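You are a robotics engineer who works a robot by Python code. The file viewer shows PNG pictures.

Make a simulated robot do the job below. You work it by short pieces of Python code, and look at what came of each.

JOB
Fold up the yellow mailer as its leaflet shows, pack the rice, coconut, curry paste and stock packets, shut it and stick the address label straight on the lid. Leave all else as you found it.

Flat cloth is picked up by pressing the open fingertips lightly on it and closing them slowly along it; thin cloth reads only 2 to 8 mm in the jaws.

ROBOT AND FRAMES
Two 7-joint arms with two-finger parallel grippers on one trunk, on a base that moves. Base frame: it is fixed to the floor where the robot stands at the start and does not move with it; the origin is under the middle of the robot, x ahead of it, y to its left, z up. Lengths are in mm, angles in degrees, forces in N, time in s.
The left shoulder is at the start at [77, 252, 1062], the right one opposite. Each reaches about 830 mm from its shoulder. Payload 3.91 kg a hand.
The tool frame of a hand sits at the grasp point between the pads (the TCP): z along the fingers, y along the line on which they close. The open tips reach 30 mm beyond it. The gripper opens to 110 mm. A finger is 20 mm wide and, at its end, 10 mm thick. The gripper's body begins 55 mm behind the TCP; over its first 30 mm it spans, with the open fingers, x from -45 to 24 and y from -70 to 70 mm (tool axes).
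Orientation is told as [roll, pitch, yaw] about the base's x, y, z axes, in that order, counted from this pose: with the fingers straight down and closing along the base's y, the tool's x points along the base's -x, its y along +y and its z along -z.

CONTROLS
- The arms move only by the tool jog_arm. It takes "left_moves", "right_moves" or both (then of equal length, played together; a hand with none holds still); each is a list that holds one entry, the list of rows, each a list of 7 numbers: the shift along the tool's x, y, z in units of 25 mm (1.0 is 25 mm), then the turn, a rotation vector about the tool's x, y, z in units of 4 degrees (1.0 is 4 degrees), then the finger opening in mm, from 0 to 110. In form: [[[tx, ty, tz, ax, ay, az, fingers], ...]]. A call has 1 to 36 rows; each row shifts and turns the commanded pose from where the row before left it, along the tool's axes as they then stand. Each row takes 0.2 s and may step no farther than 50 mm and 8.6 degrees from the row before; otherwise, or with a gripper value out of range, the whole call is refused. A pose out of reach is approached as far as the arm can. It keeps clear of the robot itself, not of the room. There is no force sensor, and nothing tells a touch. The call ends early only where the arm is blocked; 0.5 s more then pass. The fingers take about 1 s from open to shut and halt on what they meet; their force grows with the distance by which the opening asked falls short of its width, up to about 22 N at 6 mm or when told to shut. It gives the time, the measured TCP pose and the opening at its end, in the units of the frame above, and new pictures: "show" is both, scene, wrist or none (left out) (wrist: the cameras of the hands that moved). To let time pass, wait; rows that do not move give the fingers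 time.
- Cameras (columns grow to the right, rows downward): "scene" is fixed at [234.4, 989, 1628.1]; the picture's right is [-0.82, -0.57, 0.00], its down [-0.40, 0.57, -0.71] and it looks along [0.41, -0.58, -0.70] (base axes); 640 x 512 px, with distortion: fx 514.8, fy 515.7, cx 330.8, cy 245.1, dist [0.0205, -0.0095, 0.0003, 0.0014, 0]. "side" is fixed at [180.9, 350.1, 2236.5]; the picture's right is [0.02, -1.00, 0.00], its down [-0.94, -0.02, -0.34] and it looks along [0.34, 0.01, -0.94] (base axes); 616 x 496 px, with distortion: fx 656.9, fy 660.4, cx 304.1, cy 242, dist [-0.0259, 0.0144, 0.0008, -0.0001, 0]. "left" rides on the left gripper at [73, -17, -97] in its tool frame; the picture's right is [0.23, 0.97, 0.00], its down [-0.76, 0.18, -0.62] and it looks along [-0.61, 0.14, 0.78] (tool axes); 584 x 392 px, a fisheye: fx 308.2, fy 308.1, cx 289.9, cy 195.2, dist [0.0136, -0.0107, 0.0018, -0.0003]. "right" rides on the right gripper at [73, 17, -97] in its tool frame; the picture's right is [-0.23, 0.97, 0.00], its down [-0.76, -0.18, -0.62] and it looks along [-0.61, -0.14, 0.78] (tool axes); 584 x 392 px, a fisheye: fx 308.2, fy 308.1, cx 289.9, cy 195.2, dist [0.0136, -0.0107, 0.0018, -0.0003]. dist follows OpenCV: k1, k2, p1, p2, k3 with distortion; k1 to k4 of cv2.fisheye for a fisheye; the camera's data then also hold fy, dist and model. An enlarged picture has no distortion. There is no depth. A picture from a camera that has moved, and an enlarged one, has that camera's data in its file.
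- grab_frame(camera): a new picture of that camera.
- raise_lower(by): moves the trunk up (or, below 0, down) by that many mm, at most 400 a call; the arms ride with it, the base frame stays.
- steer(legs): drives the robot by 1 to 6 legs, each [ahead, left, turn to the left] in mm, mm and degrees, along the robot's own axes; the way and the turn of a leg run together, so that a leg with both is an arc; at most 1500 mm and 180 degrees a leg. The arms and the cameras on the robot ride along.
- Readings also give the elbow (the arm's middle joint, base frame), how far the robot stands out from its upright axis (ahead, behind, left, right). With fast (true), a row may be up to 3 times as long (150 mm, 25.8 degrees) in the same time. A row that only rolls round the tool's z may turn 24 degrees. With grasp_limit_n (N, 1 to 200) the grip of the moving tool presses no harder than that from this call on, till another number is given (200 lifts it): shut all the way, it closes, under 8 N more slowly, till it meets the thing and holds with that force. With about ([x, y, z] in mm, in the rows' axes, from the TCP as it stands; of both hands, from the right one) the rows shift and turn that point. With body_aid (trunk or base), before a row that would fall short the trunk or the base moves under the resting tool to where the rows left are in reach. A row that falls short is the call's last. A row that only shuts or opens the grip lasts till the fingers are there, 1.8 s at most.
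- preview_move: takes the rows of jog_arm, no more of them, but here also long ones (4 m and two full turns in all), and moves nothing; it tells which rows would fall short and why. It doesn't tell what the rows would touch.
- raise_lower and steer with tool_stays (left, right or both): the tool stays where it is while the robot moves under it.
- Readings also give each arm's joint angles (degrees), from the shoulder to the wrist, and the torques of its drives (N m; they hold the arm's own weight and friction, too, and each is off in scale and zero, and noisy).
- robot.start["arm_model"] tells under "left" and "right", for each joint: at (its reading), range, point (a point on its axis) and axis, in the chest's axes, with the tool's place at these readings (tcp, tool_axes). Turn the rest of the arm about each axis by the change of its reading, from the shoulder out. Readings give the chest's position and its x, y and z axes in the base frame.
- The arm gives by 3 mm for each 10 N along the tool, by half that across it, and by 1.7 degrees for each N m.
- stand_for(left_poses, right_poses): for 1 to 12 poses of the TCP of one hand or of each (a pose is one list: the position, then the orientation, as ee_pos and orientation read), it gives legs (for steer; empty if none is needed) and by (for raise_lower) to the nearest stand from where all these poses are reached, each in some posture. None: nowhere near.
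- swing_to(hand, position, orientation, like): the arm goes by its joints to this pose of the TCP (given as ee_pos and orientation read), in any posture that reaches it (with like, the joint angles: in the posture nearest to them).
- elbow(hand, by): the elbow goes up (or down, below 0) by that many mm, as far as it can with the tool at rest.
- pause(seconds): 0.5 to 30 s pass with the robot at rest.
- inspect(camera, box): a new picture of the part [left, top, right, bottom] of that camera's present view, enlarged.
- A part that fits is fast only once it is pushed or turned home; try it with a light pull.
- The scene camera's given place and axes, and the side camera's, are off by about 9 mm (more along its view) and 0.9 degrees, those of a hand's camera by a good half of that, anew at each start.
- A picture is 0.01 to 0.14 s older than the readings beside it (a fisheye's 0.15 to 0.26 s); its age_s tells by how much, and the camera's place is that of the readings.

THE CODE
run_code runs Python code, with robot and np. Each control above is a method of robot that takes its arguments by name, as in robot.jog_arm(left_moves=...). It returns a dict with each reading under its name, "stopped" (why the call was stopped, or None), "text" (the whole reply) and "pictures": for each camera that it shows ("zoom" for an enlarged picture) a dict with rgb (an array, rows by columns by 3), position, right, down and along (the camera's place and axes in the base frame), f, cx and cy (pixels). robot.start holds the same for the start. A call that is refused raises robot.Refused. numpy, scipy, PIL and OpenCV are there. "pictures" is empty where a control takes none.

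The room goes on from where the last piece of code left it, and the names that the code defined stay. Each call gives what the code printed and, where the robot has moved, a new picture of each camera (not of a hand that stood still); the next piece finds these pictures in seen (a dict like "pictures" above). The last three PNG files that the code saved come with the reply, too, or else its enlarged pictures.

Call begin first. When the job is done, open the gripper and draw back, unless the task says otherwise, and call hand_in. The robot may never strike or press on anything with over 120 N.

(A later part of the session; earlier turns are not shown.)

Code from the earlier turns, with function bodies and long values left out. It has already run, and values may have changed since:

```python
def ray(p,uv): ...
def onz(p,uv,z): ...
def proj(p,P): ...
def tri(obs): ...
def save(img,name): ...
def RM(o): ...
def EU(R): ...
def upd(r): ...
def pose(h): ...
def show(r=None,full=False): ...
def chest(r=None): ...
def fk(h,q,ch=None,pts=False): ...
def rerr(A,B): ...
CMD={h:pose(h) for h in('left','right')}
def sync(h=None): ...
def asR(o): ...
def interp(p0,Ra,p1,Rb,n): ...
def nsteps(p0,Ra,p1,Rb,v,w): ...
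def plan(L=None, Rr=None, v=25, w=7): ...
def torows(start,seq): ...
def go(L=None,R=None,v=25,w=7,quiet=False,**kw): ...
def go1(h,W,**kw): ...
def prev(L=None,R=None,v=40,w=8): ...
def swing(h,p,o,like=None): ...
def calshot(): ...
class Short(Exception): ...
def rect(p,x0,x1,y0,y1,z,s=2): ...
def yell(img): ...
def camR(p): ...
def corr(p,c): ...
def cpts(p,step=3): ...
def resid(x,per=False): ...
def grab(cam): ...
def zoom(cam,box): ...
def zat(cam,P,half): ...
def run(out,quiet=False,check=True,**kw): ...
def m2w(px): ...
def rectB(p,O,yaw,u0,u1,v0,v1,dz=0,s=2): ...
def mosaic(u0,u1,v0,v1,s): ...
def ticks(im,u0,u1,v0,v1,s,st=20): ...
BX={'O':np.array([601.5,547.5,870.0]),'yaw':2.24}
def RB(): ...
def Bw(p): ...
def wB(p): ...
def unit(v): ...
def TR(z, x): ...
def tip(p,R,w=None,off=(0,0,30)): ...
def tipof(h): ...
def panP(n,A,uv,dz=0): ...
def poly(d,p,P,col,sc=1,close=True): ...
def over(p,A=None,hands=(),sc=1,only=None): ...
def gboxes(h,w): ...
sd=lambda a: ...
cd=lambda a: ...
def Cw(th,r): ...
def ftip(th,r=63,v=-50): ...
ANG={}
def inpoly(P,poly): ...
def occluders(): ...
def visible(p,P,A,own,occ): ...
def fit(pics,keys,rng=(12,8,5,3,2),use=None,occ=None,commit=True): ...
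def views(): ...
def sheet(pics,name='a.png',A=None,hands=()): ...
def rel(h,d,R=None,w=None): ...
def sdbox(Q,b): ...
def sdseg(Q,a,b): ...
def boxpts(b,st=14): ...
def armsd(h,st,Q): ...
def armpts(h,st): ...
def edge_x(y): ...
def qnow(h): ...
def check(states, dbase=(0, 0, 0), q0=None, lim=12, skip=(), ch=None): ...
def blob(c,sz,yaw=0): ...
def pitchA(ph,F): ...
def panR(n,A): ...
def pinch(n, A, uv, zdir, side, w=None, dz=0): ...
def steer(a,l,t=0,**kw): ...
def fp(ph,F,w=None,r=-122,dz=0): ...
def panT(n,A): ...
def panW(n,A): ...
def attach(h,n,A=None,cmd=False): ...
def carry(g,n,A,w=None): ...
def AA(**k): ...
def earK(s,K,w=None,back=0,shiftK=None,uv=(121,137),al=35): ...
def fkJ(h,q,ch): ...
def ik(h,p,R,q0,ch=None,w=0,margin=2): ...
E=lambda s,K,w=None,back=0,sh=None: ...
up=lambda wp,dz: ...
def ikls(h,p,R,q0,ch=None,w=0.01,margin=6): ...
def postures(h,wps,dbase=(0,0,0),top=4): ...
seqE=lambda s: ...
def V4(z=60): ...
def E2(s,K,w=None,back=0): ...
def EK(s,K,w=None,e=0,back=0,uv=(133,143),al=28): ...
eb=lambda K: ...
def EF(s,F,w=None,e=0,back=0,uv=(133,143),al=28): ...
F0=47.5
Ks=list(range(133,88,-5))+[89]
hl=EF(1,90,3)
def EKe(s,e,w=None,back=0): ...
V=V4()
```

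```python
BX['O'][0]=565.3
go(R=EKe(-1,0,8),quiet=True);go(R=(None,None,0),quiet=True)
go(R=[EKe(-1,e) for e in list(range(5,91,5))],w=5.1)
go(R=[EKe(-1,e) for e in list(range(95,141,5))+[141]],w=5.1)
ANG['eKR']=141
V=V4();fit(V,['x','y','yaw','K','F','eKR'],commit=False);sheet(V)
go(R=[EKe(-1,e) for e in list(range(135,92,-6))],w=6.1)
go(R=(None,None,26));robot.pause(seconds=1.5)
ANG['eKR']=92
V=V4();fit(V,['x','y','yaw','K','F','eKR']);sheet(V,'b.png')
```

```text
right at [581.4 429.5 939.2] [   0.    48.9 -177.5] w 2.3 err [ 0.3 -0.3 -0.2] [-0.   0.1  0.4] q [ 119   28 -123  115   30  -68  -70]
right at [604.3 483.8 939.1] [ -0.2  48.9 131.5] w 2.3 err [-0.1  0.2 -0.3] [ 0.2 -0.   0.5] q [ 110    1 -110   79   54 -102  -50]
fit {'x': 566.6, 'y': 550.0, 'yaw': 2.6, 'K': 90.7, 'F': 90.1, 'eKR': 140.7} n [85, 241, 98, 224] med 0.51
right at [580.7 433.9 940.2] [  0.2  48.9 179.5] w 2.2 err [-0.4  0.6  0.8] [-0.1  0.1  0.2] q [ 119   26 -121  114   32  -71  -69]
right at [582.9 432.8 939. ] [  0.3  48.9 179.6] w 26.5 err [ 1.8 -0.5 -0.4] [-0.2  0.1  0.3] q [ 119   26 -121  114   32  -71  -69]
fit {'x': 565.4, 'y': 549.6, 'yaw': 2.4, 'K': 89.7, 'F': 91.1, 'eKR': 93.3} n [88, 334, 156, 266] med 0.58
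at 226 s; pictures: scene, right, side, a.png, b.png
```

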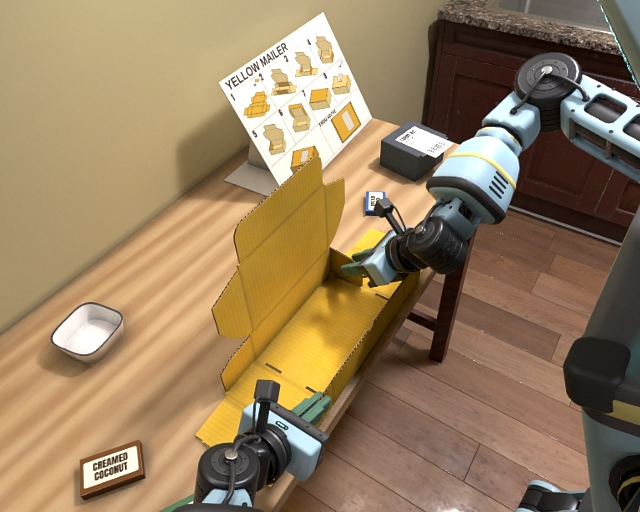

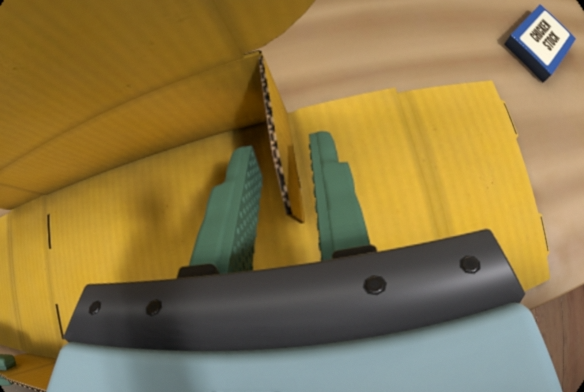

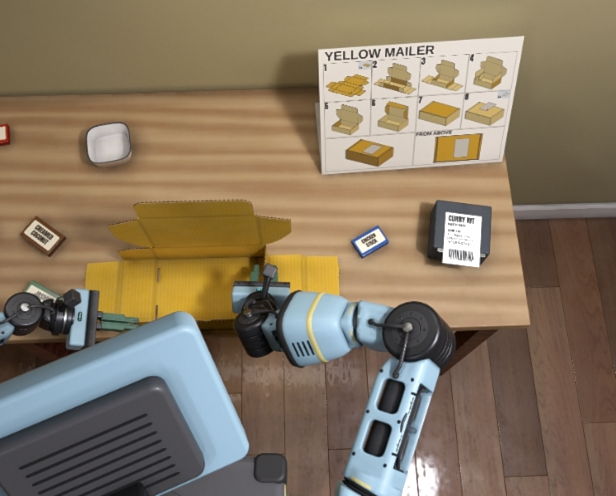

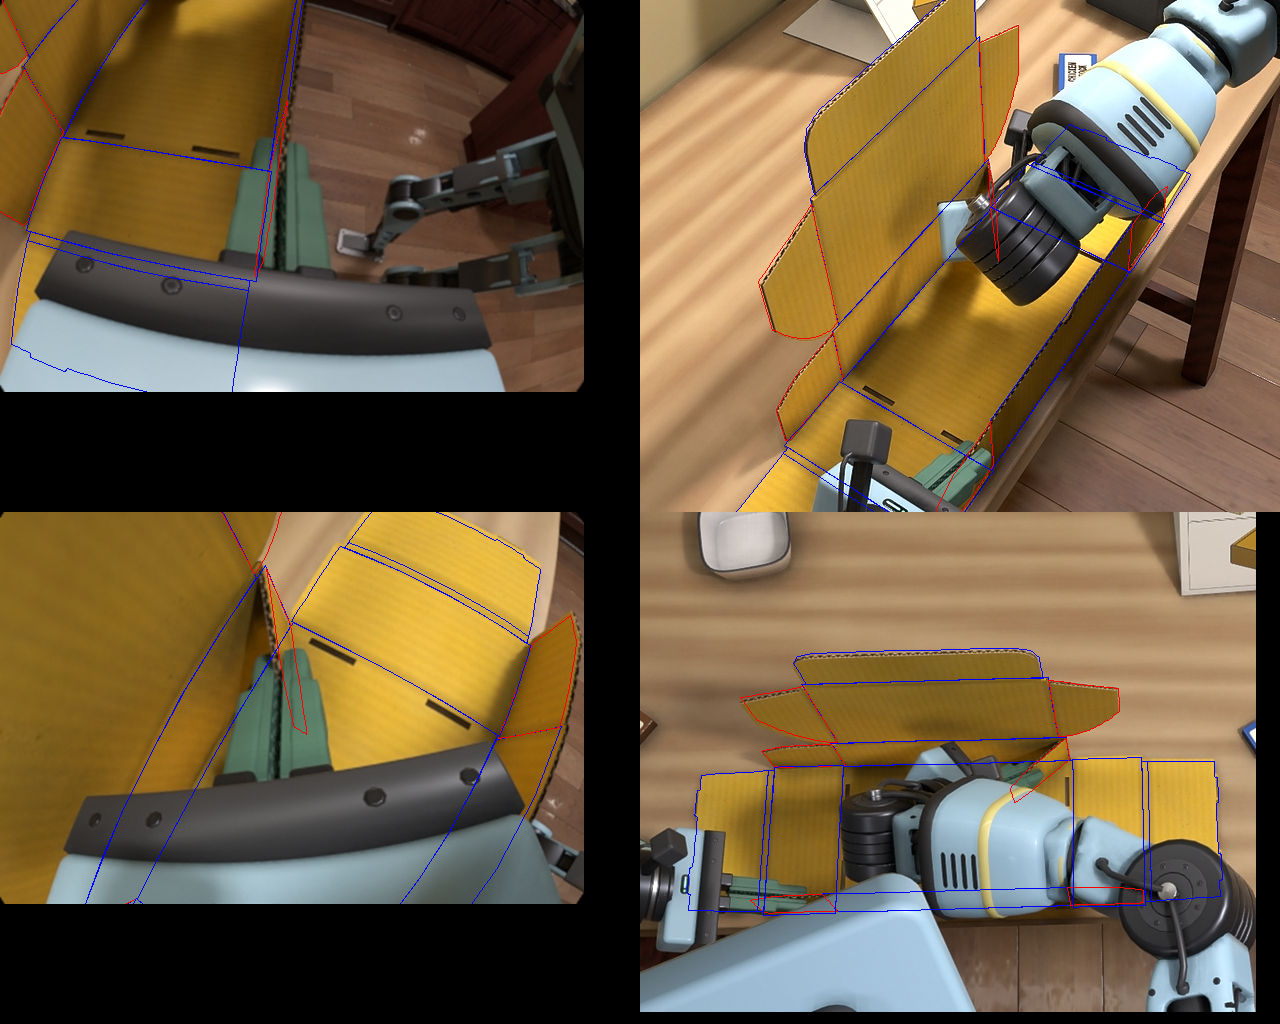

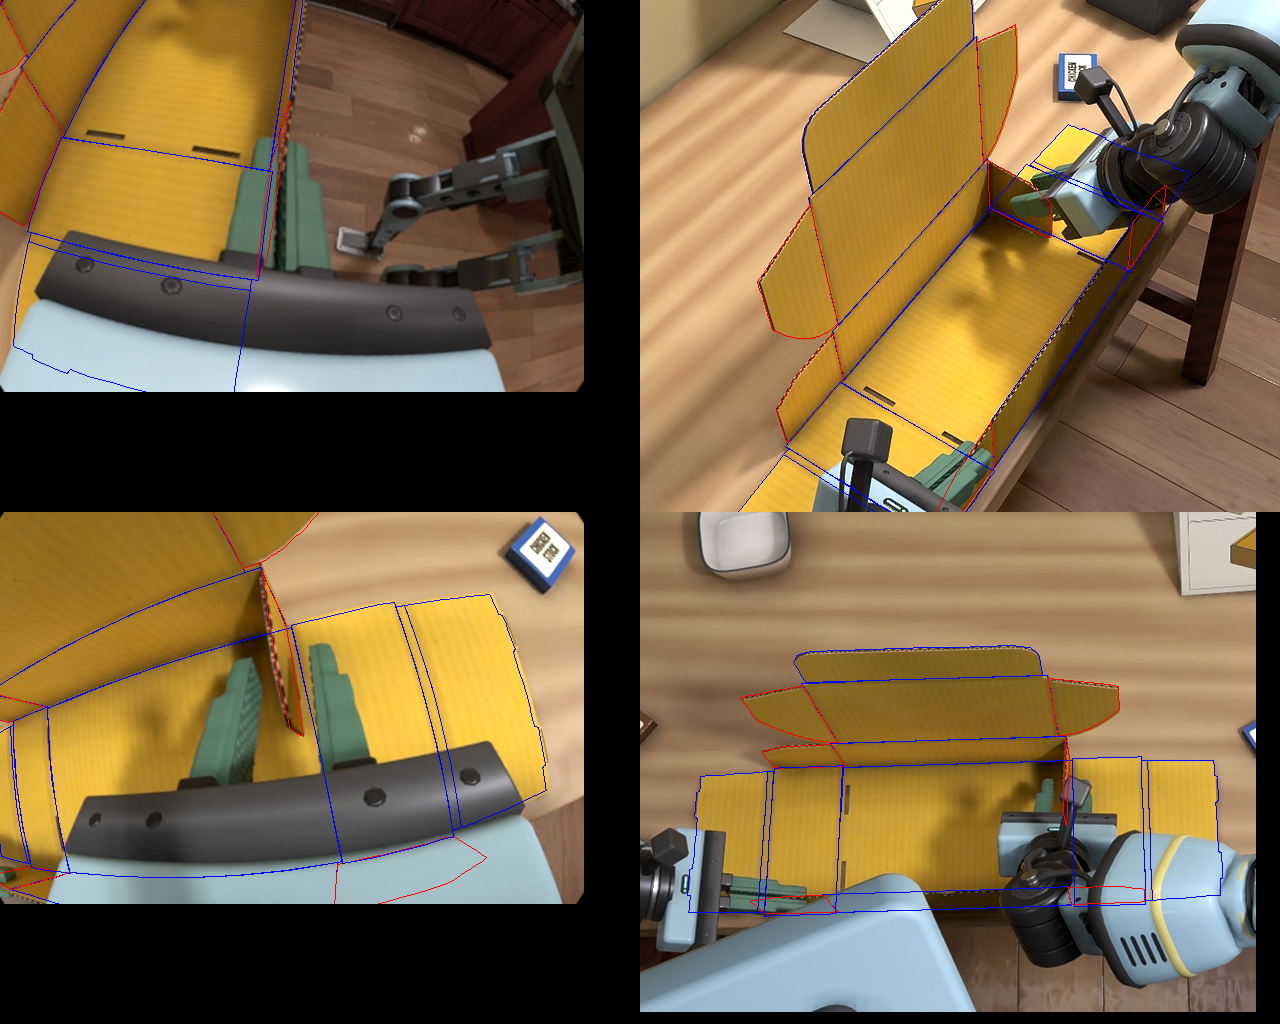

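```python
BX['O'][0]=565.5;BX['yaw']=2.2;ANG.update({'K':90,'F':90.5,'lid':-0.5})
def EFv(s,e,w=None,upz=0,cam=-1,lean=0,r=50,z=34):
    n='eF'+('L' if s>0 else 'R');zd=np.array([cd(lean),-s*sd(lean),0])
    return pinch(n,{'F':90,n:e},np.array([-79.5-z,s*(120.5+r)])-zd[:2]*upz,zd,(0,s*cam,0),w)
hr=EFv(-1,0,3,0,1,18,45)
check([('a',ANG,CMD['left'],EFv(-1,0,30,75,1,18,45)),('b',ANG,CMD['left'],hr),('out',ANG,EF(1,90,36,0,85),hr),('pre',ANG,EKe(1,0,30,60),hr)]+[(e,AA(eKL=e),EKe(1,e,3),hr) for e in(0,30,60,90,115,130,143,93)],skip=[('l','eFL'),('r','eFR'),('l','eKL')])
go(R=[rel('right',[-20,0,70]),EFv(-1,0,30,85,1,18,45)],v=20)
go(R=EFv(-1,0,30,0,1,18,45),v=12)
go(R=(None,None,8),quiet=True);go(R=(None,None,0))
go(L=(None,None,36),quiet=True)
go(L=[EF(1,90,36,0,85),EKe(1,0,30,60)],v=20)
go(L=EKe(1,0,30),v=10)
V=V4();fit(V,['x','y','yaw','K','F','eKR']);sheet(V)
```

```text
a l[105, 62, -111, 108, -27, 35, -92] r[111, 53, -90, 112, 100, -75, -35]
b l[103, 62, -109, 108, -28, 35, -91] r[103, 49, -93, 111, 92, -68, -33]
out l[105, 73, -104, 107, -29, 49, -90] r[103, 49, -93, 111, 91, -68, -33]
pre l[109, 46, -101, 68, -36, 63, -84] r[103, 49, -92, 111, 91, -69, -33]
0 l[104, 42, -100, 68, -38, 57, -83] r[102, 49, -92, 111, 91, -69, -33]
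30 l[118, 51, -121, 100, -63, 17, -32] r[102, 49, -91, 111, 91, -69, -33]
60 l[98, 52, -96, 117, -148, 46, 61] r[101, 49, -91, 111, 91, -69, -33]
90 l[95, 36, -94, 118, -158, 83, 92] r[101, 49, -90, 111, 91, -70, -33] l.bump/F:11
115 l[101, 19, -100, 104, -147, 101, 114] r[101, 49, -90, 111, 90, -70, -33]
130 l[105, 10, -104, 92, -136, 105, 126] r[101, 49, -90, 111, 90, -70, -33]
143 l[108, 2, -107, 78, -126, 106, 132] r[100, 49, -89, 111, 90, -70, -33] l.body/lid:9
93 l[117, 28, -120, 117, -149, 76, 113] r[100, 49, -89, 111, 90, -70, -33] l.bump/F:11 l.bump/eFL:12
right at [ 496.2  343.7 1014.3] [ -0.1 -18.2  92.7] w 30.2 err [ 2.4 -2.  -0.3] [ 0.2 -0.1  0.5] q [119  53 -98 112 104 -71 -37]
right at [493.7 371.7 933.1] [  0.  -18.1  92.7] w 30.2 err [ 0.9 -0.2 -0.6] [0.1 0.  0.5] q [ 111   48 -103  111   96  -62  -34]
right at [493.8 371.9 933.4] [ -0.1 -18.1  92.7] w 2.4 err [ 1.  -0.  -0.3] [ 0.1 -0.1  0.5] q [ 111   48 -103  110   96  -62  -34]
left at [636.8 785.5 979.5] [ 0.  49.2 92. ] w 30.4 err [ 0.8 -0.9  0.8] [-0.2 -0.  -0.2] q [ 113   45 -110   68  -29   62  -88]
left at [638.  739.7 938.5] [-0.1 49.2 91.9] w 30.4 err [ 0.3 -1.5 -0.9] [-0.2 -0.1 -0.2] q [ 111   40 -112   68  -28   55  -89]
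fit {'x': 565.1, 'y': 549.3, 'yaw': 2.3, 'K': 89.6, 'F': 90.9, 'eKR': 94.1} n [169, 356, 82, 352] med 0.61
at 239 s; pictures: scene, right, left, side, a.png
```

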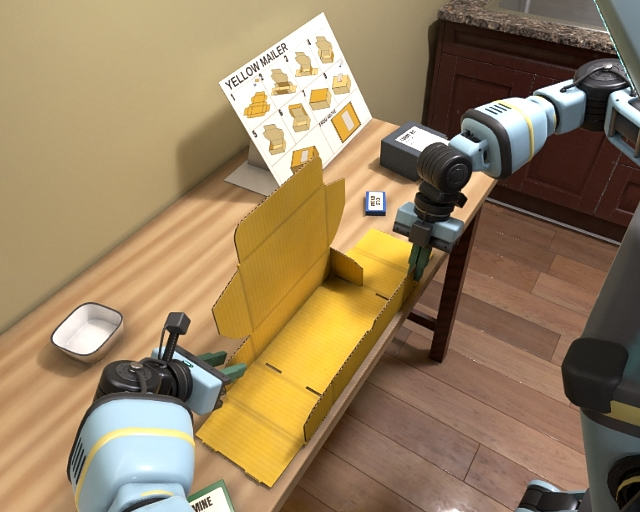

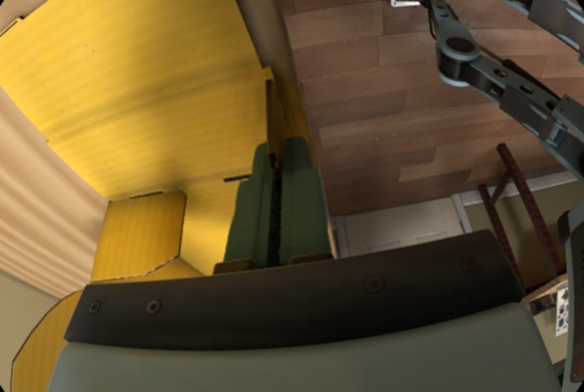

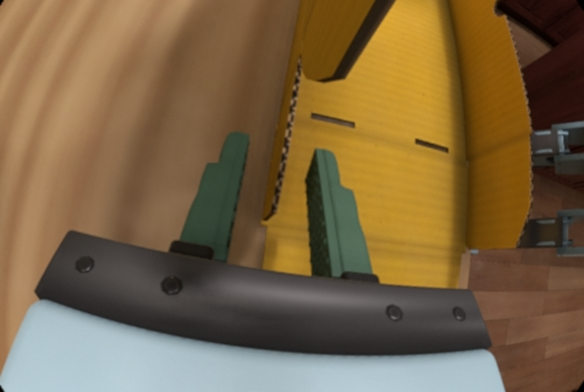

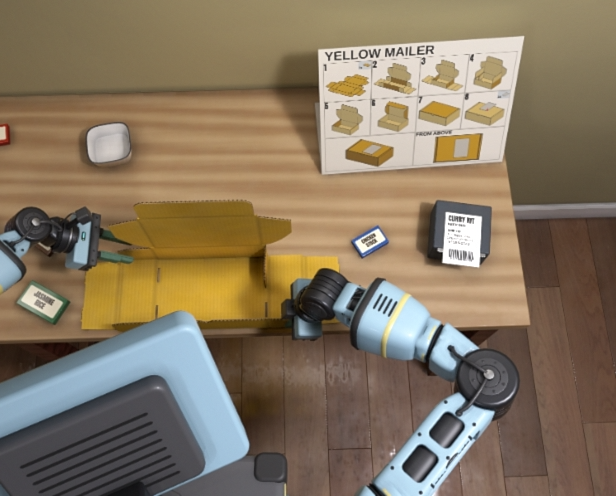

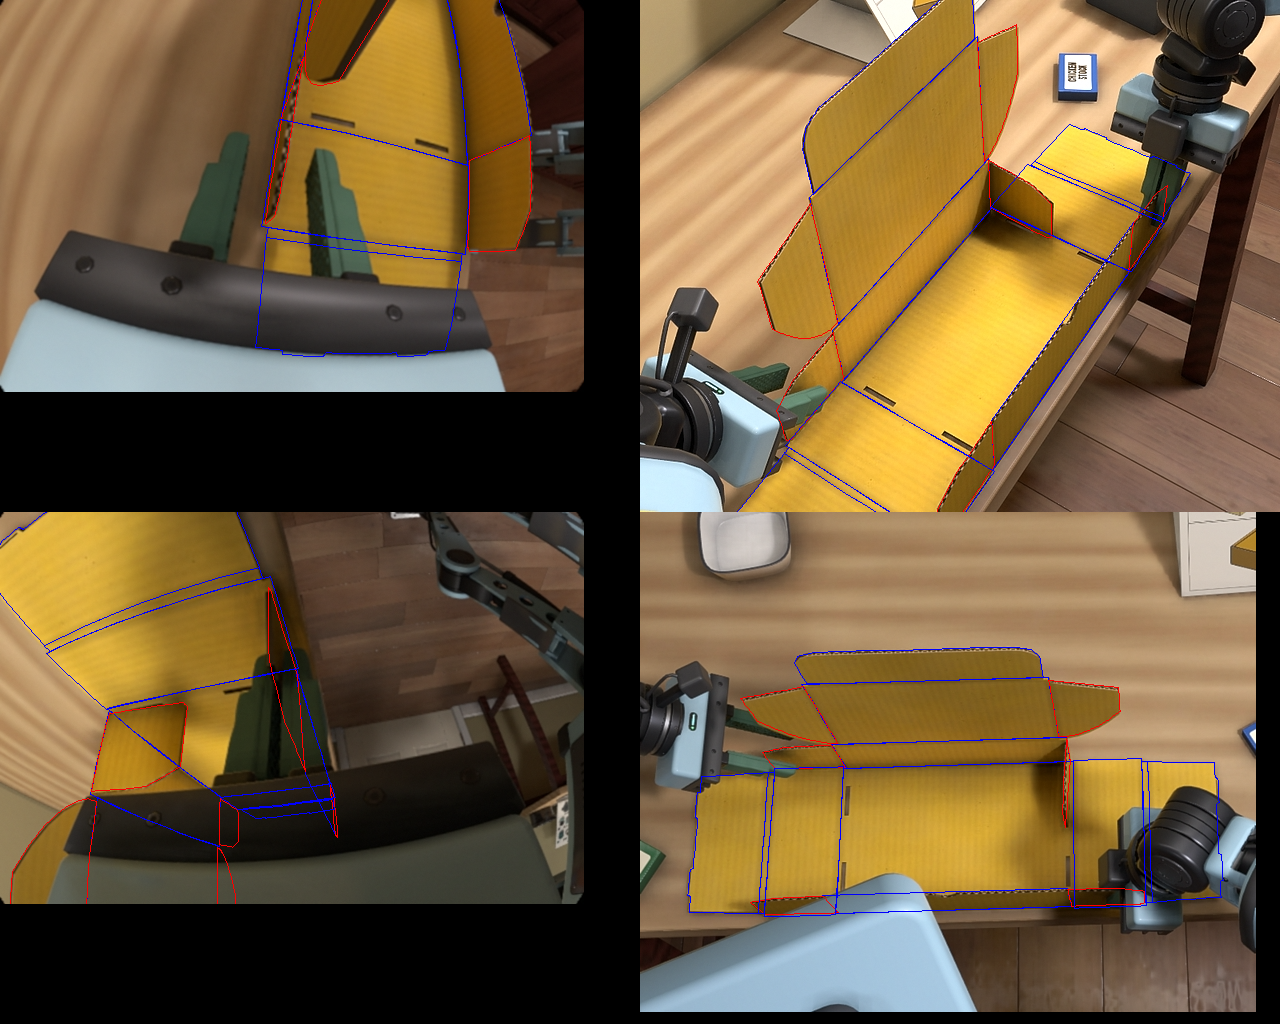

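```python
go(L=EKe(1,0,8),quiet=True);go(L=(None,None,0),quiet=True)
go(L=[EKe(1,e) for e in list(range(5,141,5))],w=5.1)
go(L=[EKe(1,e) for e in list(range(135,92,-6))],w=6.1)
go(L=(None,None,26));robot.pause(seconds=1.5)
ANG['eKL']=92
V=V4();fit(V,['x','y','yaw','K','F','eKL']);sheet(V,'b.png')
```

```text
left at [598.2 617.5 941.2] [   0.1   48.7 -127.9] w 2.0 err [ 0.2 -1.4  1.8] [-0.3  0.1 -0.2] q [ 111    2 -112   81   58 -102  -46]
left at [574.3 666.8 941.4] [   0.    48.8 -175.2] w 2.0 err [2.4 0.2 2. ] [-0.   0.2 -0.5] q [ 121   26 -124  117   33  -74  -64]
left at [574.3 666.7 941.2] [   0.1   48.8 -174.7] w 25.7 err [2.4 0.1 1.8] [-0.1  0.2 -0. ] q [ 121   26 -124  117   33  -74  -64]
fit {'x': 565.4, 'y': 549.0, 'yaw': 1.9, 'K': 89.0, 'F': 90.4, 'eKL': 93.4} n [177, 248, 83, 316] med 0.58
at 253 s; pictures: scene, left, side, b.png
```

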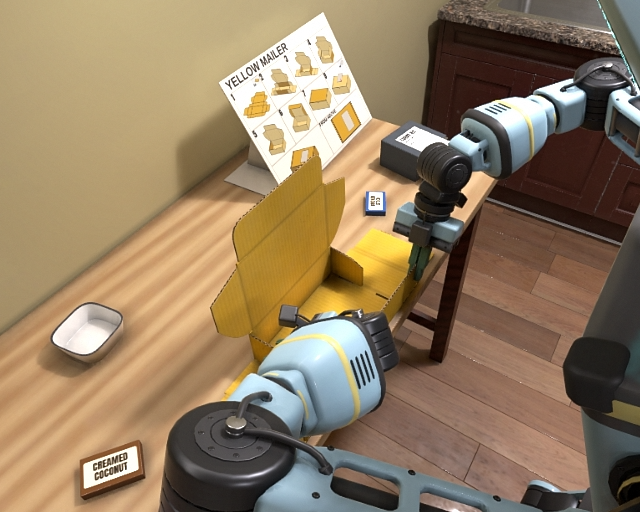

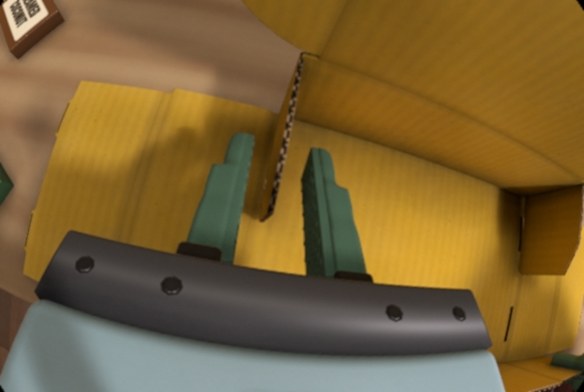

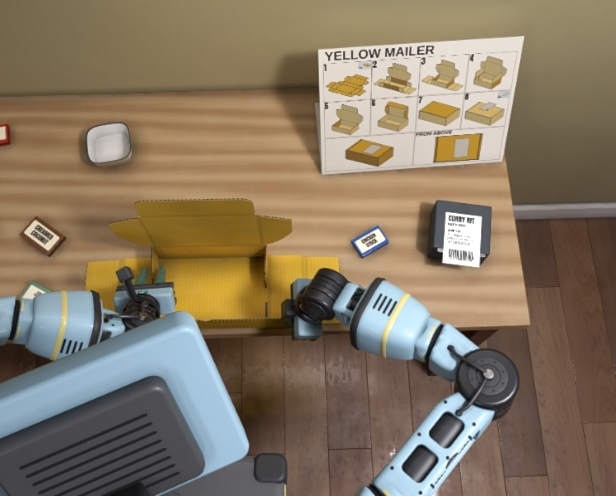

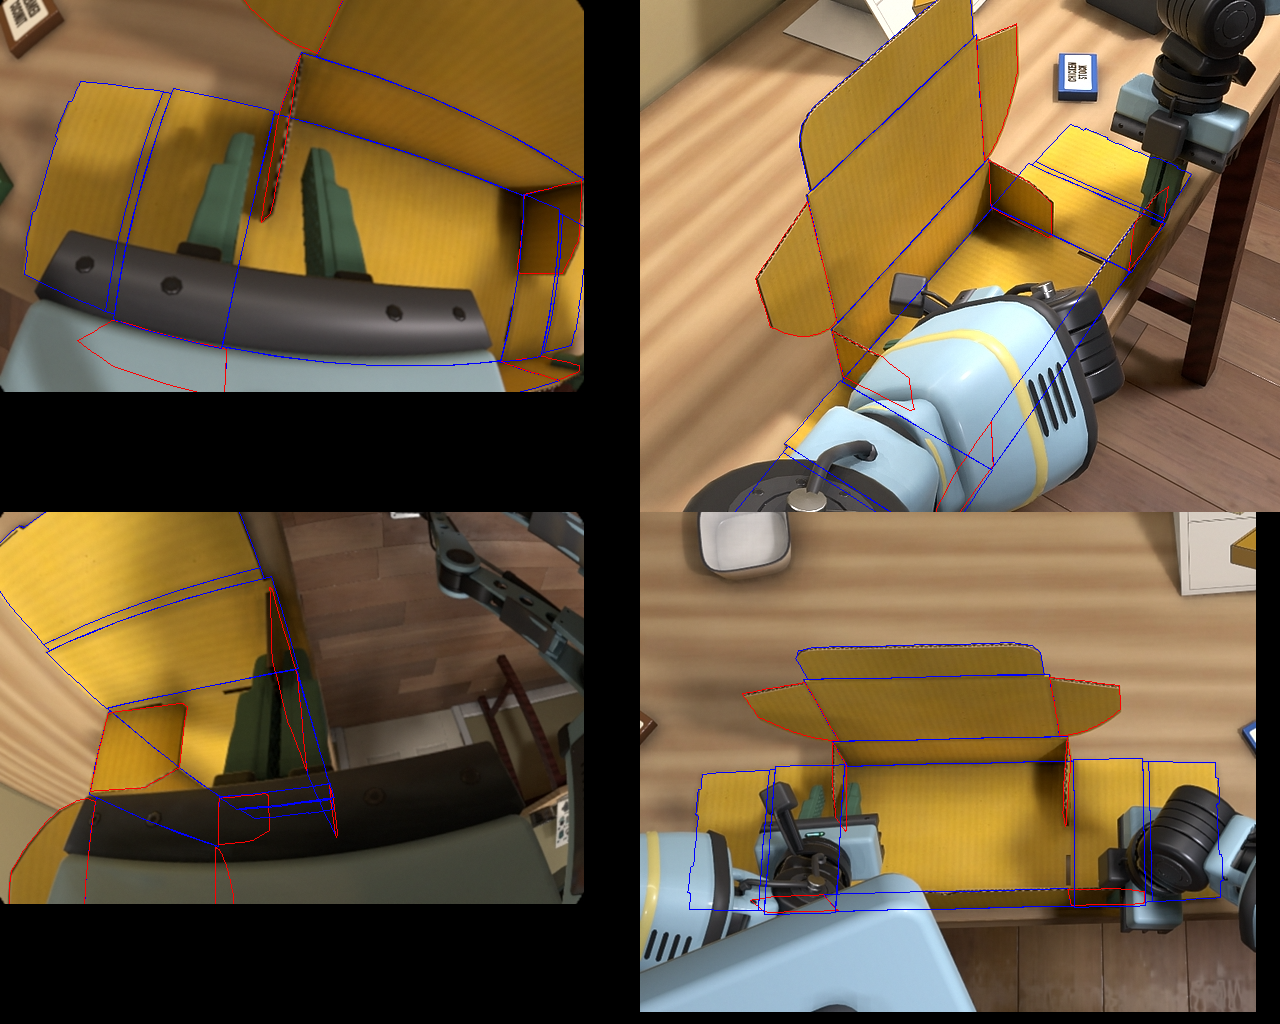

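```python
BX['O'][:2]=[565.4,549.4];BX['yaw']=2.2;ANG.update({'K':89.7,'F':90.5})
go(R=(None,None,30),quiet=True)
go(L=rel('left',[-20,0,80]),R=rel('right',[0,-20,85]),v=20)
def vert(yaw): return RB()@RM([0,0,yaw])
PL=Bw([-79.5,200,160]);PR=Bw([-79.5,-200,160])
go(L=[(PL,vert(-90)),(PL,vert(0)),(PL,vert(90))],R=[(PR,vert(60)),(PR,vert(0)),(PR,vert(-90))],w=8)
check([('pre',ANG,EFv(1,0,30,60),EFv(-1,0,30,60))]+[(e,AA(eFL=e,eFR=e),EFv(1,e,3),EFv(-1,e,3)) for e in(0,45,90,115,141)],skip=[('l','eFL'),('r','eFR')])
go(L=EFv(1,0,30,60),R=EFv(-1,0,30,60),v=15)
V=V4();fit(V,['x','y','yaw','K','F']);sheet(V,'b.png')
```

```text
left at [ 551.3  666.  1021. ] [   0.1   48.8 -174.7] w 25.7 err [-0.6  0.2  1.6] [-0.1  0.2 -0. ] q [ 130   29 -119  124   44  -78  -67]
right at [ 495.1  350.4 1017.6] [  0.1 -18.2  92.6] w 30.2 err [ 1.6 -1.5 -1.1] [0.2 0.1 0.4] q [118  52 -97 112 104 -72 -36]
left at [ 479.2  748.1 1030.5] [-0.1  0.1 91.9] w 25.7 err [0.9 1.9 0.5] [-0.1 -0.1 -0.3] q [ 132   46 -110  115  101  -80  158]
right at [ 493.9  345.4 1029.3] [ -0.   -0.1 -87.7] w 30.2 err [ 0.3 -1.1 -0.7] [-0.1 -0.   0.1] q [ 133   42 -112  111  102  -78  152]
pre l[127, 41, -110, 115, 97, -77, 163] r[128, 38, -111, 111, 98, -76, 157]
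0 l[119, 40, -111, 114, 89, -73, 165] r[120, 38, -112, 110, 91, -72, 159]
45 l[115, 37, -106, 105, 89, -76, 115] r[115, 34, -106, 101, 91, -76, 110]
90 l[112, 30, -102, 99, 89, -78, 71] r[113, 28, -103, 95, 90, -78, 65]
115 l[111, 28, -101, 98, 89, -79, 48] r[112, 25, -101, 95, 89, -79, 43]
141 l[111, 26, -101, 100, 88, -80, 26] r[111, 23, -101, 97, 89, -80, 20]
left at [481.8 718.  995.7] [-0.2  0.  91.9] w 29.9 err [2.4 1.3 0.5] [ 0.  -0.2 -0.3] q [ 129   41 -112  115   98  -76  162]
right at [493.2 376.3 995.4] [  0.   -0.1 -87.6] w 30.2 err [0.7 0.3 0.2] [-0.1 -0.   0.2] q [ 130   37 -114  111  100  -74  156]
fit {'x': 565.7, 'y': 549.1, 'yaw': 1.8, 'K': 89.5, 'F': 89.9} n [112, 222, 114, 266] med 0.53
at 265 s; pictures: scene, right, left, side, b.png
```

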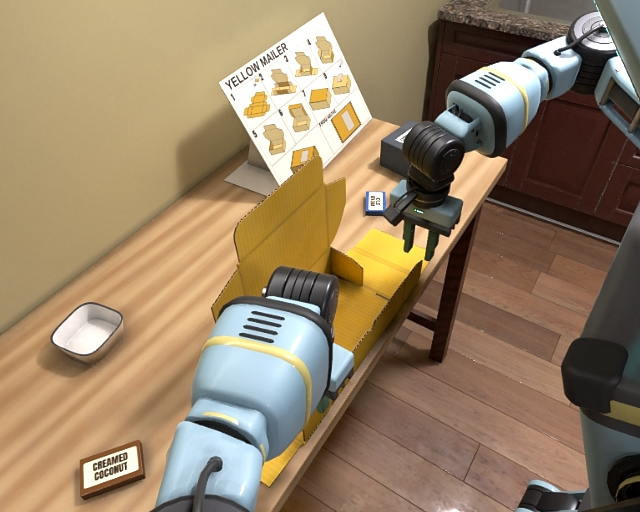

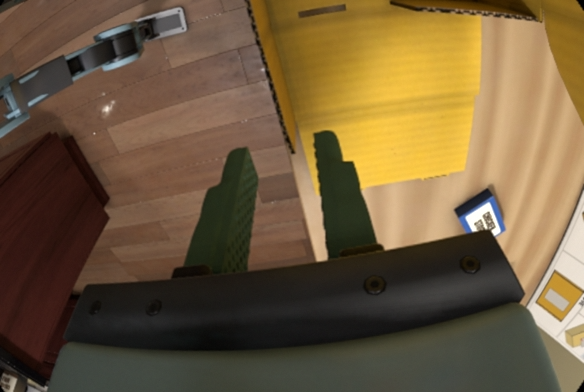

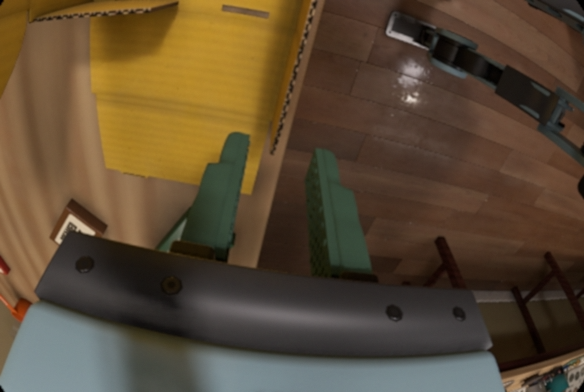

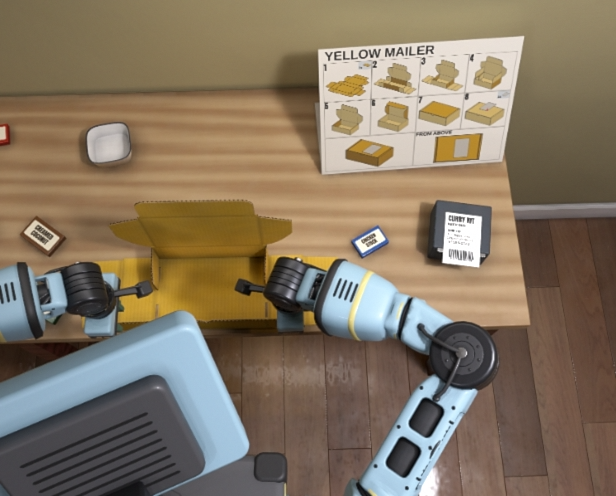

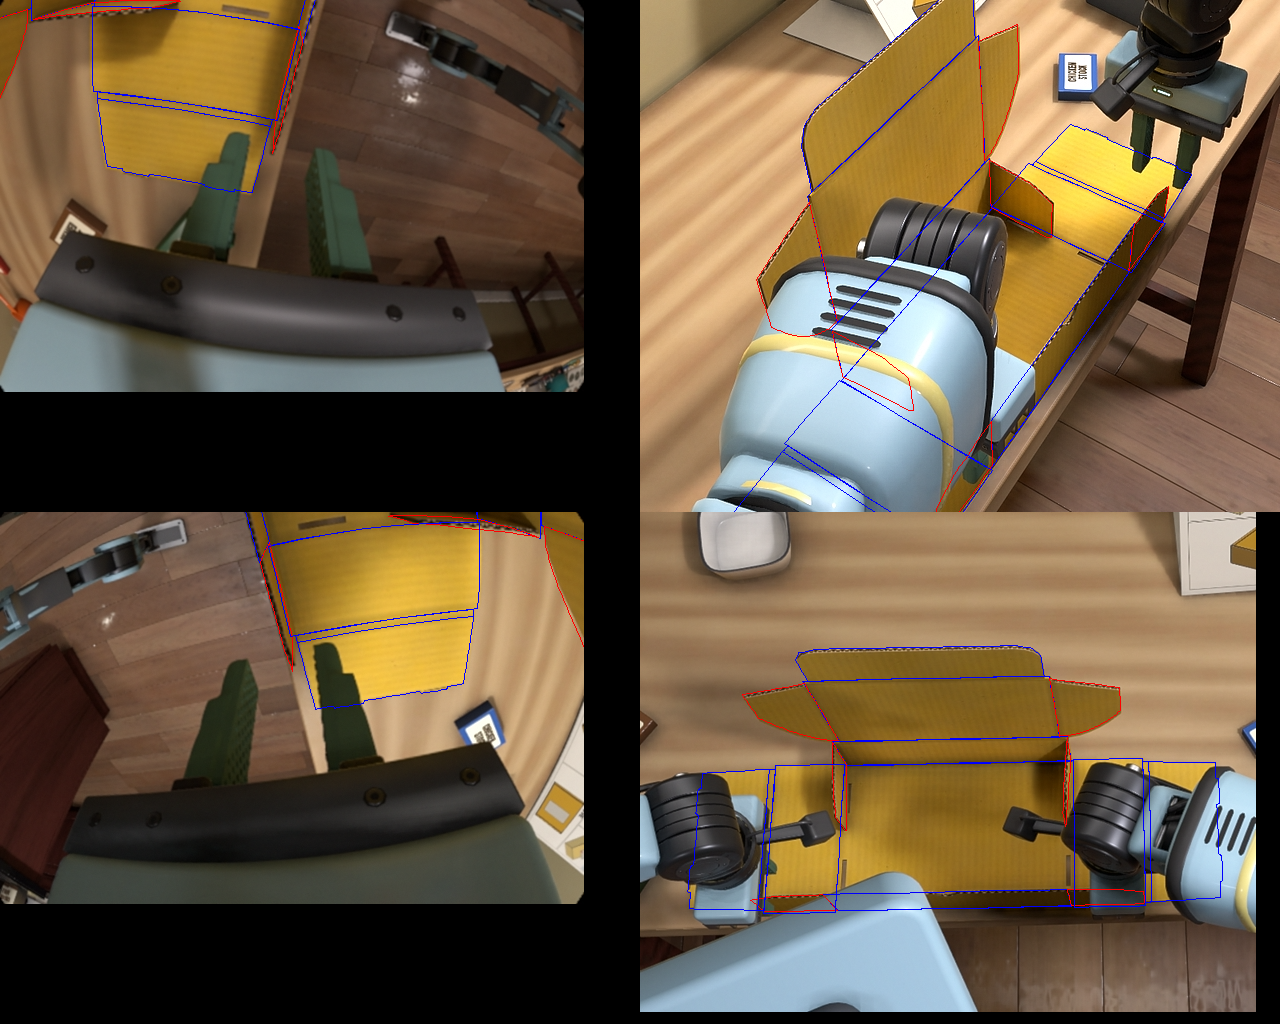

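```python
BX['yaw']=2.0
go(L=EFv(1,0,30),R=EFv(-1,0,30),v=12)
go(L=(None,None,8),R=(None,None,8),quiet=True);go(L=(None,None,0),R=(None,None,0))
BX['O'][:2]=[524,549];BX['yaw']=2.36
go(L=EFv(1,0),R=EFv(-1,0),v=6)
es=list(range(5,141,5))
go(L=[EFv(1,e) for e in es],R=[EFv(-1,e) for e in es],w=5.1)
es=list(range(135,92,-6))
go(L=[EFv(1,e) for e in es],R=[EFv(-1,e) for e in es],w=6.1)
go(L=(None,None,26),R=(None,None,26));robot.pause(seconds=1.5)
ANG['eFL']=92;ANG['eFR']=92
V=V4();fit(V,['x','y','yaw','K','F','eFL','eFR']);sheet(V,'b.png')
```

```text
left at [482.8 717.6 935.7] [-0.1  0.  91.9] w 29.9 err [2.5 0.9 0.5] [ 0.  -0.1 -0.1] q [ 122   39 -115  113   91  -70  164]
right at [493.9 376.8 936.2] [  0.   -0.1 -87.6] w 30.2 err [1.7 0.9 1. ] [-0.1 -0.   0.4] q [ 123   36 -116  110   93  -69  158]
left at [482.2 716.  936.2] [-0.1  0.  91.9] w 2.4 err [ 1.9 -0.7  1. ] [ 0.  -0.1 -0.1] q [ 122   39 -115  113   91  -70  164]
right at [493.8 376.7 936.2] [  0.   -0.1 -87.6] w 2.2 err [1.6 0.8 1. ] [-0.1 -0.   0.4] q [ 123   36 -116  110   93  -69  158]
left at [438.9 716.  935.4] [-0.1  0.  92. ] w 2.2 err [ 1.4 -0.1  0.2] [ 0.  -0.1 -0.4] q [ 122   41 -116  121   88  -70  171]
right at [452.9 376.7 935.3] [  0.   -0.1 -87.6] w 2.3 err [1.3 1.3 0.1] [-0.1 -0.   0. ] q [ 123   38 -118  118   90  -68  165]
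left at [475.7 627.6 938. ] [ -0.1   0.  -47.8] w 2.2 err [ 2.4 -1.6  2.8] [-0.1  0.1 -0.2] q [ 119   26 -110  108   92  -72   33]
right at [480.7 466.7 935.8] [-0.2  0.1 52.4] w 2.2 err [0.6 1.8 0.6] [-0.2 -0.1  0. ] q [ 119   23 -111  106   92  -71   28]
left at [492.2 664.6 936.9] [-0.1  0.1 -0.7] w 2.2 err [ 2.6 -1.   1.7] [-0.1  0.1 -0.1] q [ 121   30 -113  108   93  -71   74]
right at [499.1 431.6 935.1] [0.2 0.2 5.7] w 2.5 err [-0.2  1.6 -0.1] [0.2 0.2 0.3] q [ 121   28 -112  105   94  -70   69]
left at [492.2 664.5 937. ] [-0.1  0.1 -0.8] w 26.4 err [ 2.6 -1.1  1.8] [-0.1  0.1 -0.2] q [ 121   30 -113  108   93  -71   74]
right at [499.  431.5 935.1] [0.1 0.2 5.7] w 26.1 err [-0.3  1.5 -0.1] [0.1 0.2 0.3] q [ 121   28 -112  105   94  -70   69]
fit {'x': 522.7, 'y': 547.4, 'yaw': 1.6, 'K': 89.6, 'F': 91.0, 'eFL': 93.5, 'eFR': 93.9} n [175, 192, 187, 175] med 0.42
at 280 s; pictures: scene, right, left, side, b.png
```

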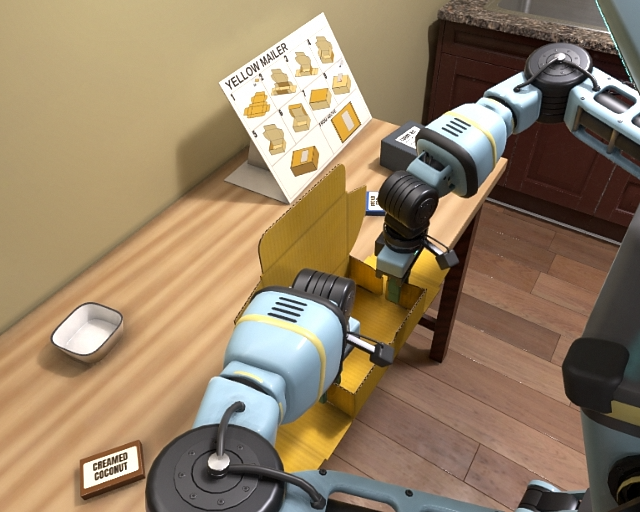

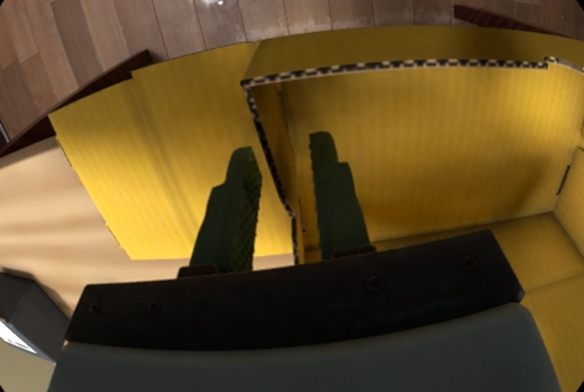

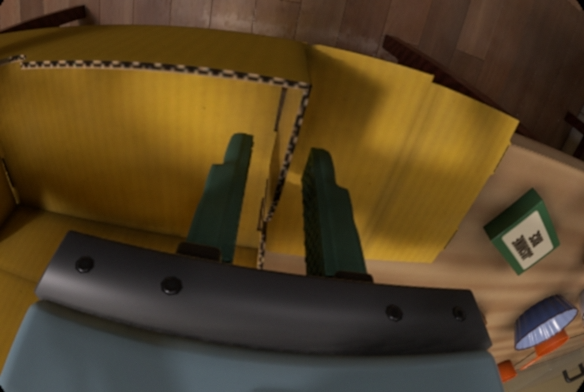

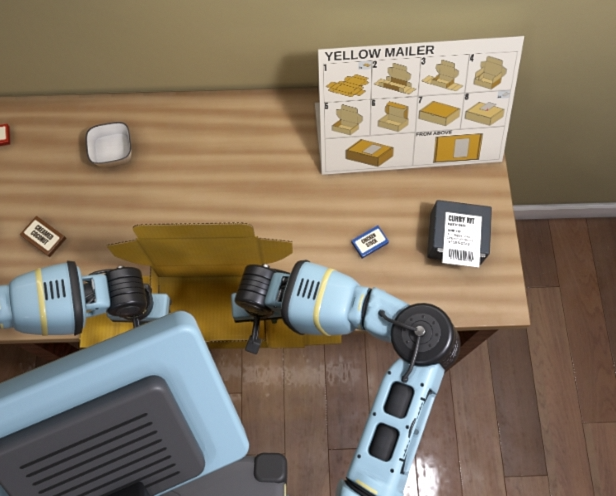

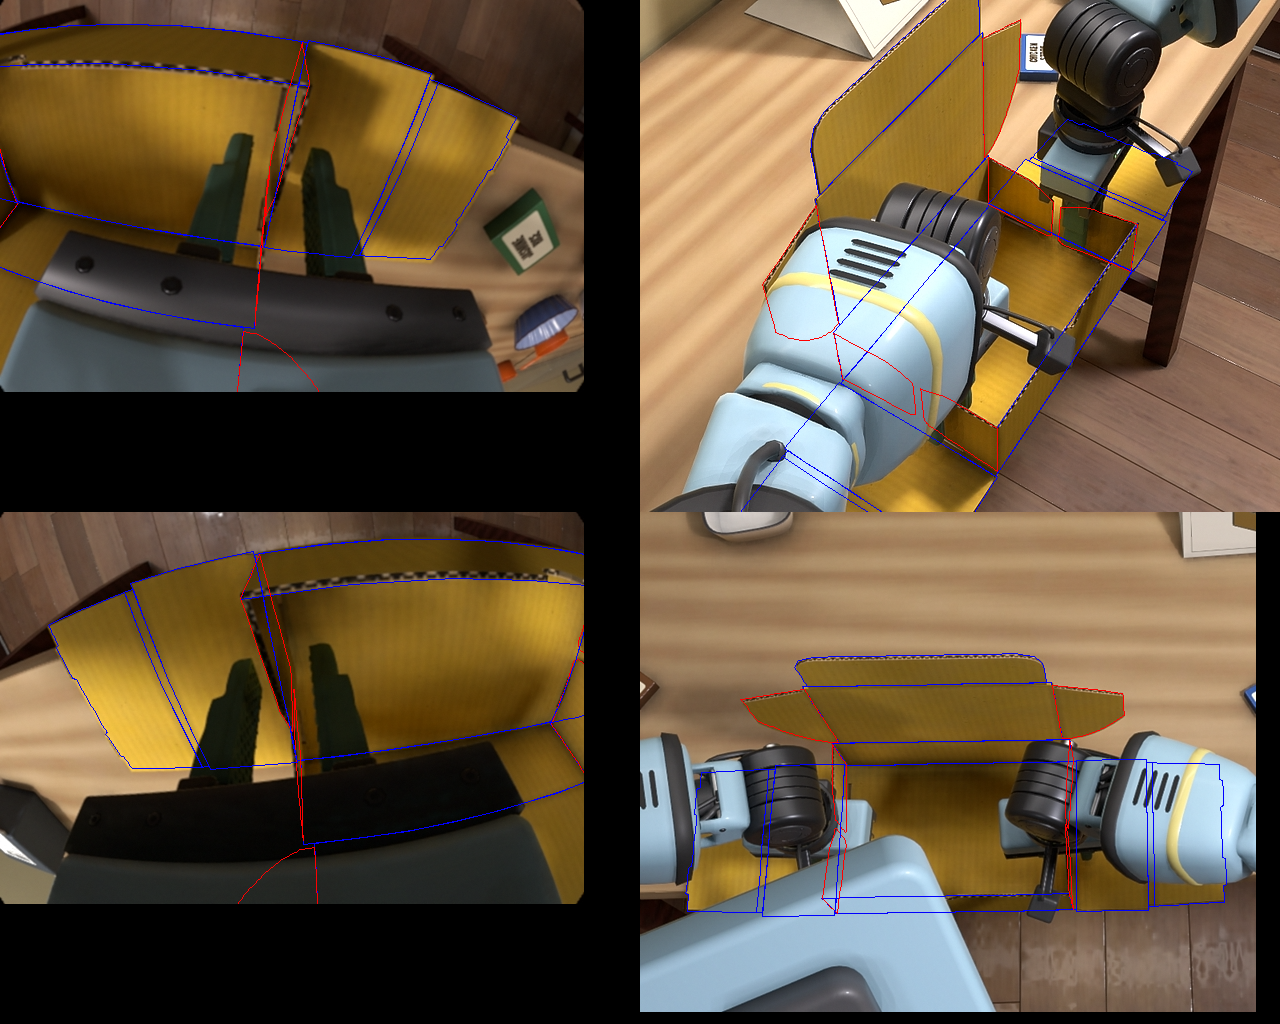

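```python
go(L=rel('left',[0,0,70]),R=rel('right',[0,0,70]),v=15)
go(L=rel('left',[0,130,60]),R=rel('right',[0,-130,60]))
steer(-100,0)
V=V4();fit(V,['x','y','yaw','K','F','eFL','eFR','eKL','eKR','lid']);sheet(V,'b.png')
def SP(s,S,w=None,back=0,cam=1,T=0):
    k='L' if s>0 else 'R'
    return pinch('I'+k,{'S'+k:S,'T'+k:T,'I'+k:T},(-57-back,s*245),(1,0,0),(0,s*cam,0),w)
for cam in(1,-1):
    print('cam',cam)
    for h,s in(('left',1),('right',-1)): postures(h,[up(SP(s,0,30,50,cam),100),SP(s,0,30,50,cam)]+[SP(s,S,3,0,cam) for S in(0,30,60,90)],top=3)
print(wB([edge_x(790),790,870]),wB([edge_x(300),300,870]))
```

```text
left at [ 492.4  664.2 1005.2] [-0.2  0.1 -0.8] w 26.4 err [ 2.8 -1.4  0. ] [-0.2  0.1 -0.2] q [ 127   32 -108  109  100  -77   73]
right at [ 497.3  430.2 1005.2] [0.1 0.2 5.7] w 26.1 err [-2.   0.2  0. ] [0.1 0.2 0.3] q [ 127   29 -109  106  101  -76   67]
left at [ 488.1  796.  1066.6] [-0.4  0.2 -1. ] w 26.4 err [2.  0.5 1.4] [-0.4  0.2 -0.4] q [ 133   52 -107  112  103  -86   57]
right at [ 503.7  298.8 1063.8] [0.2 0.2 5.7] w 26.1 err [ 0.9 -1.2 -1.4] [0.2 0.2 0.3] q [ 132   49 -107  109  103  -85   51]
base [-58.3, 544.4, -0.2] stopped None
fit {'x': 524.1, 'y': 547.7, 'yaw': 1.6, 'K': 91.0, 'F': 90.6, 'eFL': 93.5, 'eFR': 94.5, 'eKL': 93.1, 'eKR': 93.0, 'lid': -2.0} n [252, 256, 288, 480] med 0.4
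cam 1
left [ 16  45 -35 135 -51 -55 -11] -> [  46   31  -62  125  -47  -74 -106] err 0.0 margin 9 elbow [  -6. 1021.  947.]
left [ 52  60 -79 135 -50 -77   8] -> [ 69  37 -86 125 -40 -88 -91] err 0.0 margin 9 elbow [  97. 1070. 1036.]
left [  91   57 -122  135  -44  -93   23] -> [  83   36 -102  125  -34  -96  -81] err 0.0 margin 9 elbow [ 178. 1059. 1110.]
right [ 22  50 -41 133 -49 -55  -6] -> [  52   34  -67  124  -44  -74 -102] err 0.0 margin 11 elbow [ 18.  48. 968.]
right [  7  28 -17 133 -39 -36 -34] -> [  40   28  -53  124  -46  -65 -112] err 0.0 margin 11 elbow [-55. 143. 898.]
right [ 56  61 -81 133 -49 -72  11] -> [ 72  38 -89 124 -38 -85 -88] err 0.0 margin 11 elbow [ 100.   13. 1047.]
cam -1
left [  2  20 -13 135 -39 -34 139] -> [ 29  19 -42 125 -50 -58  58] err 0.0 margin 9 elbow [-80. 905. 886.]
left [  0 -16   6 135  21 -26  58] -> [ 13  -7 -22 125 -42 -34  27] err 0.0 margin 9 elbow [-96. 708. 884.]
left [ 52  60 -79 135 130  77   8] -> [ 64  36 -82 125 139  86 -94] err 0.0 margin 9 elbow [  97. 1071. 1036.]
right [ 56  61 -81 133 131  72  11] -> [ 68  37 -85 124 141  83 -91] err 0.0 margin 11 elbow [ 100.   13. 1047.]
right [ 18  47 -35 133 132  51 -10] -> [  49   33  -63  124  136   71 -105] err 0.0 margin 11 elbow [  3.  60. 954.]
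right [  80   61 -108  133  134   82   19] -> [ 78  37 -95 124 144  88 -85] err 0.0 margin 11 elbow [ 146.   16. 1091.]
[-54.6 243.9   0. ] [ -47.8 -246.5    0. ]
at 285 s; pictures: scene, right, left, side, b.png
```

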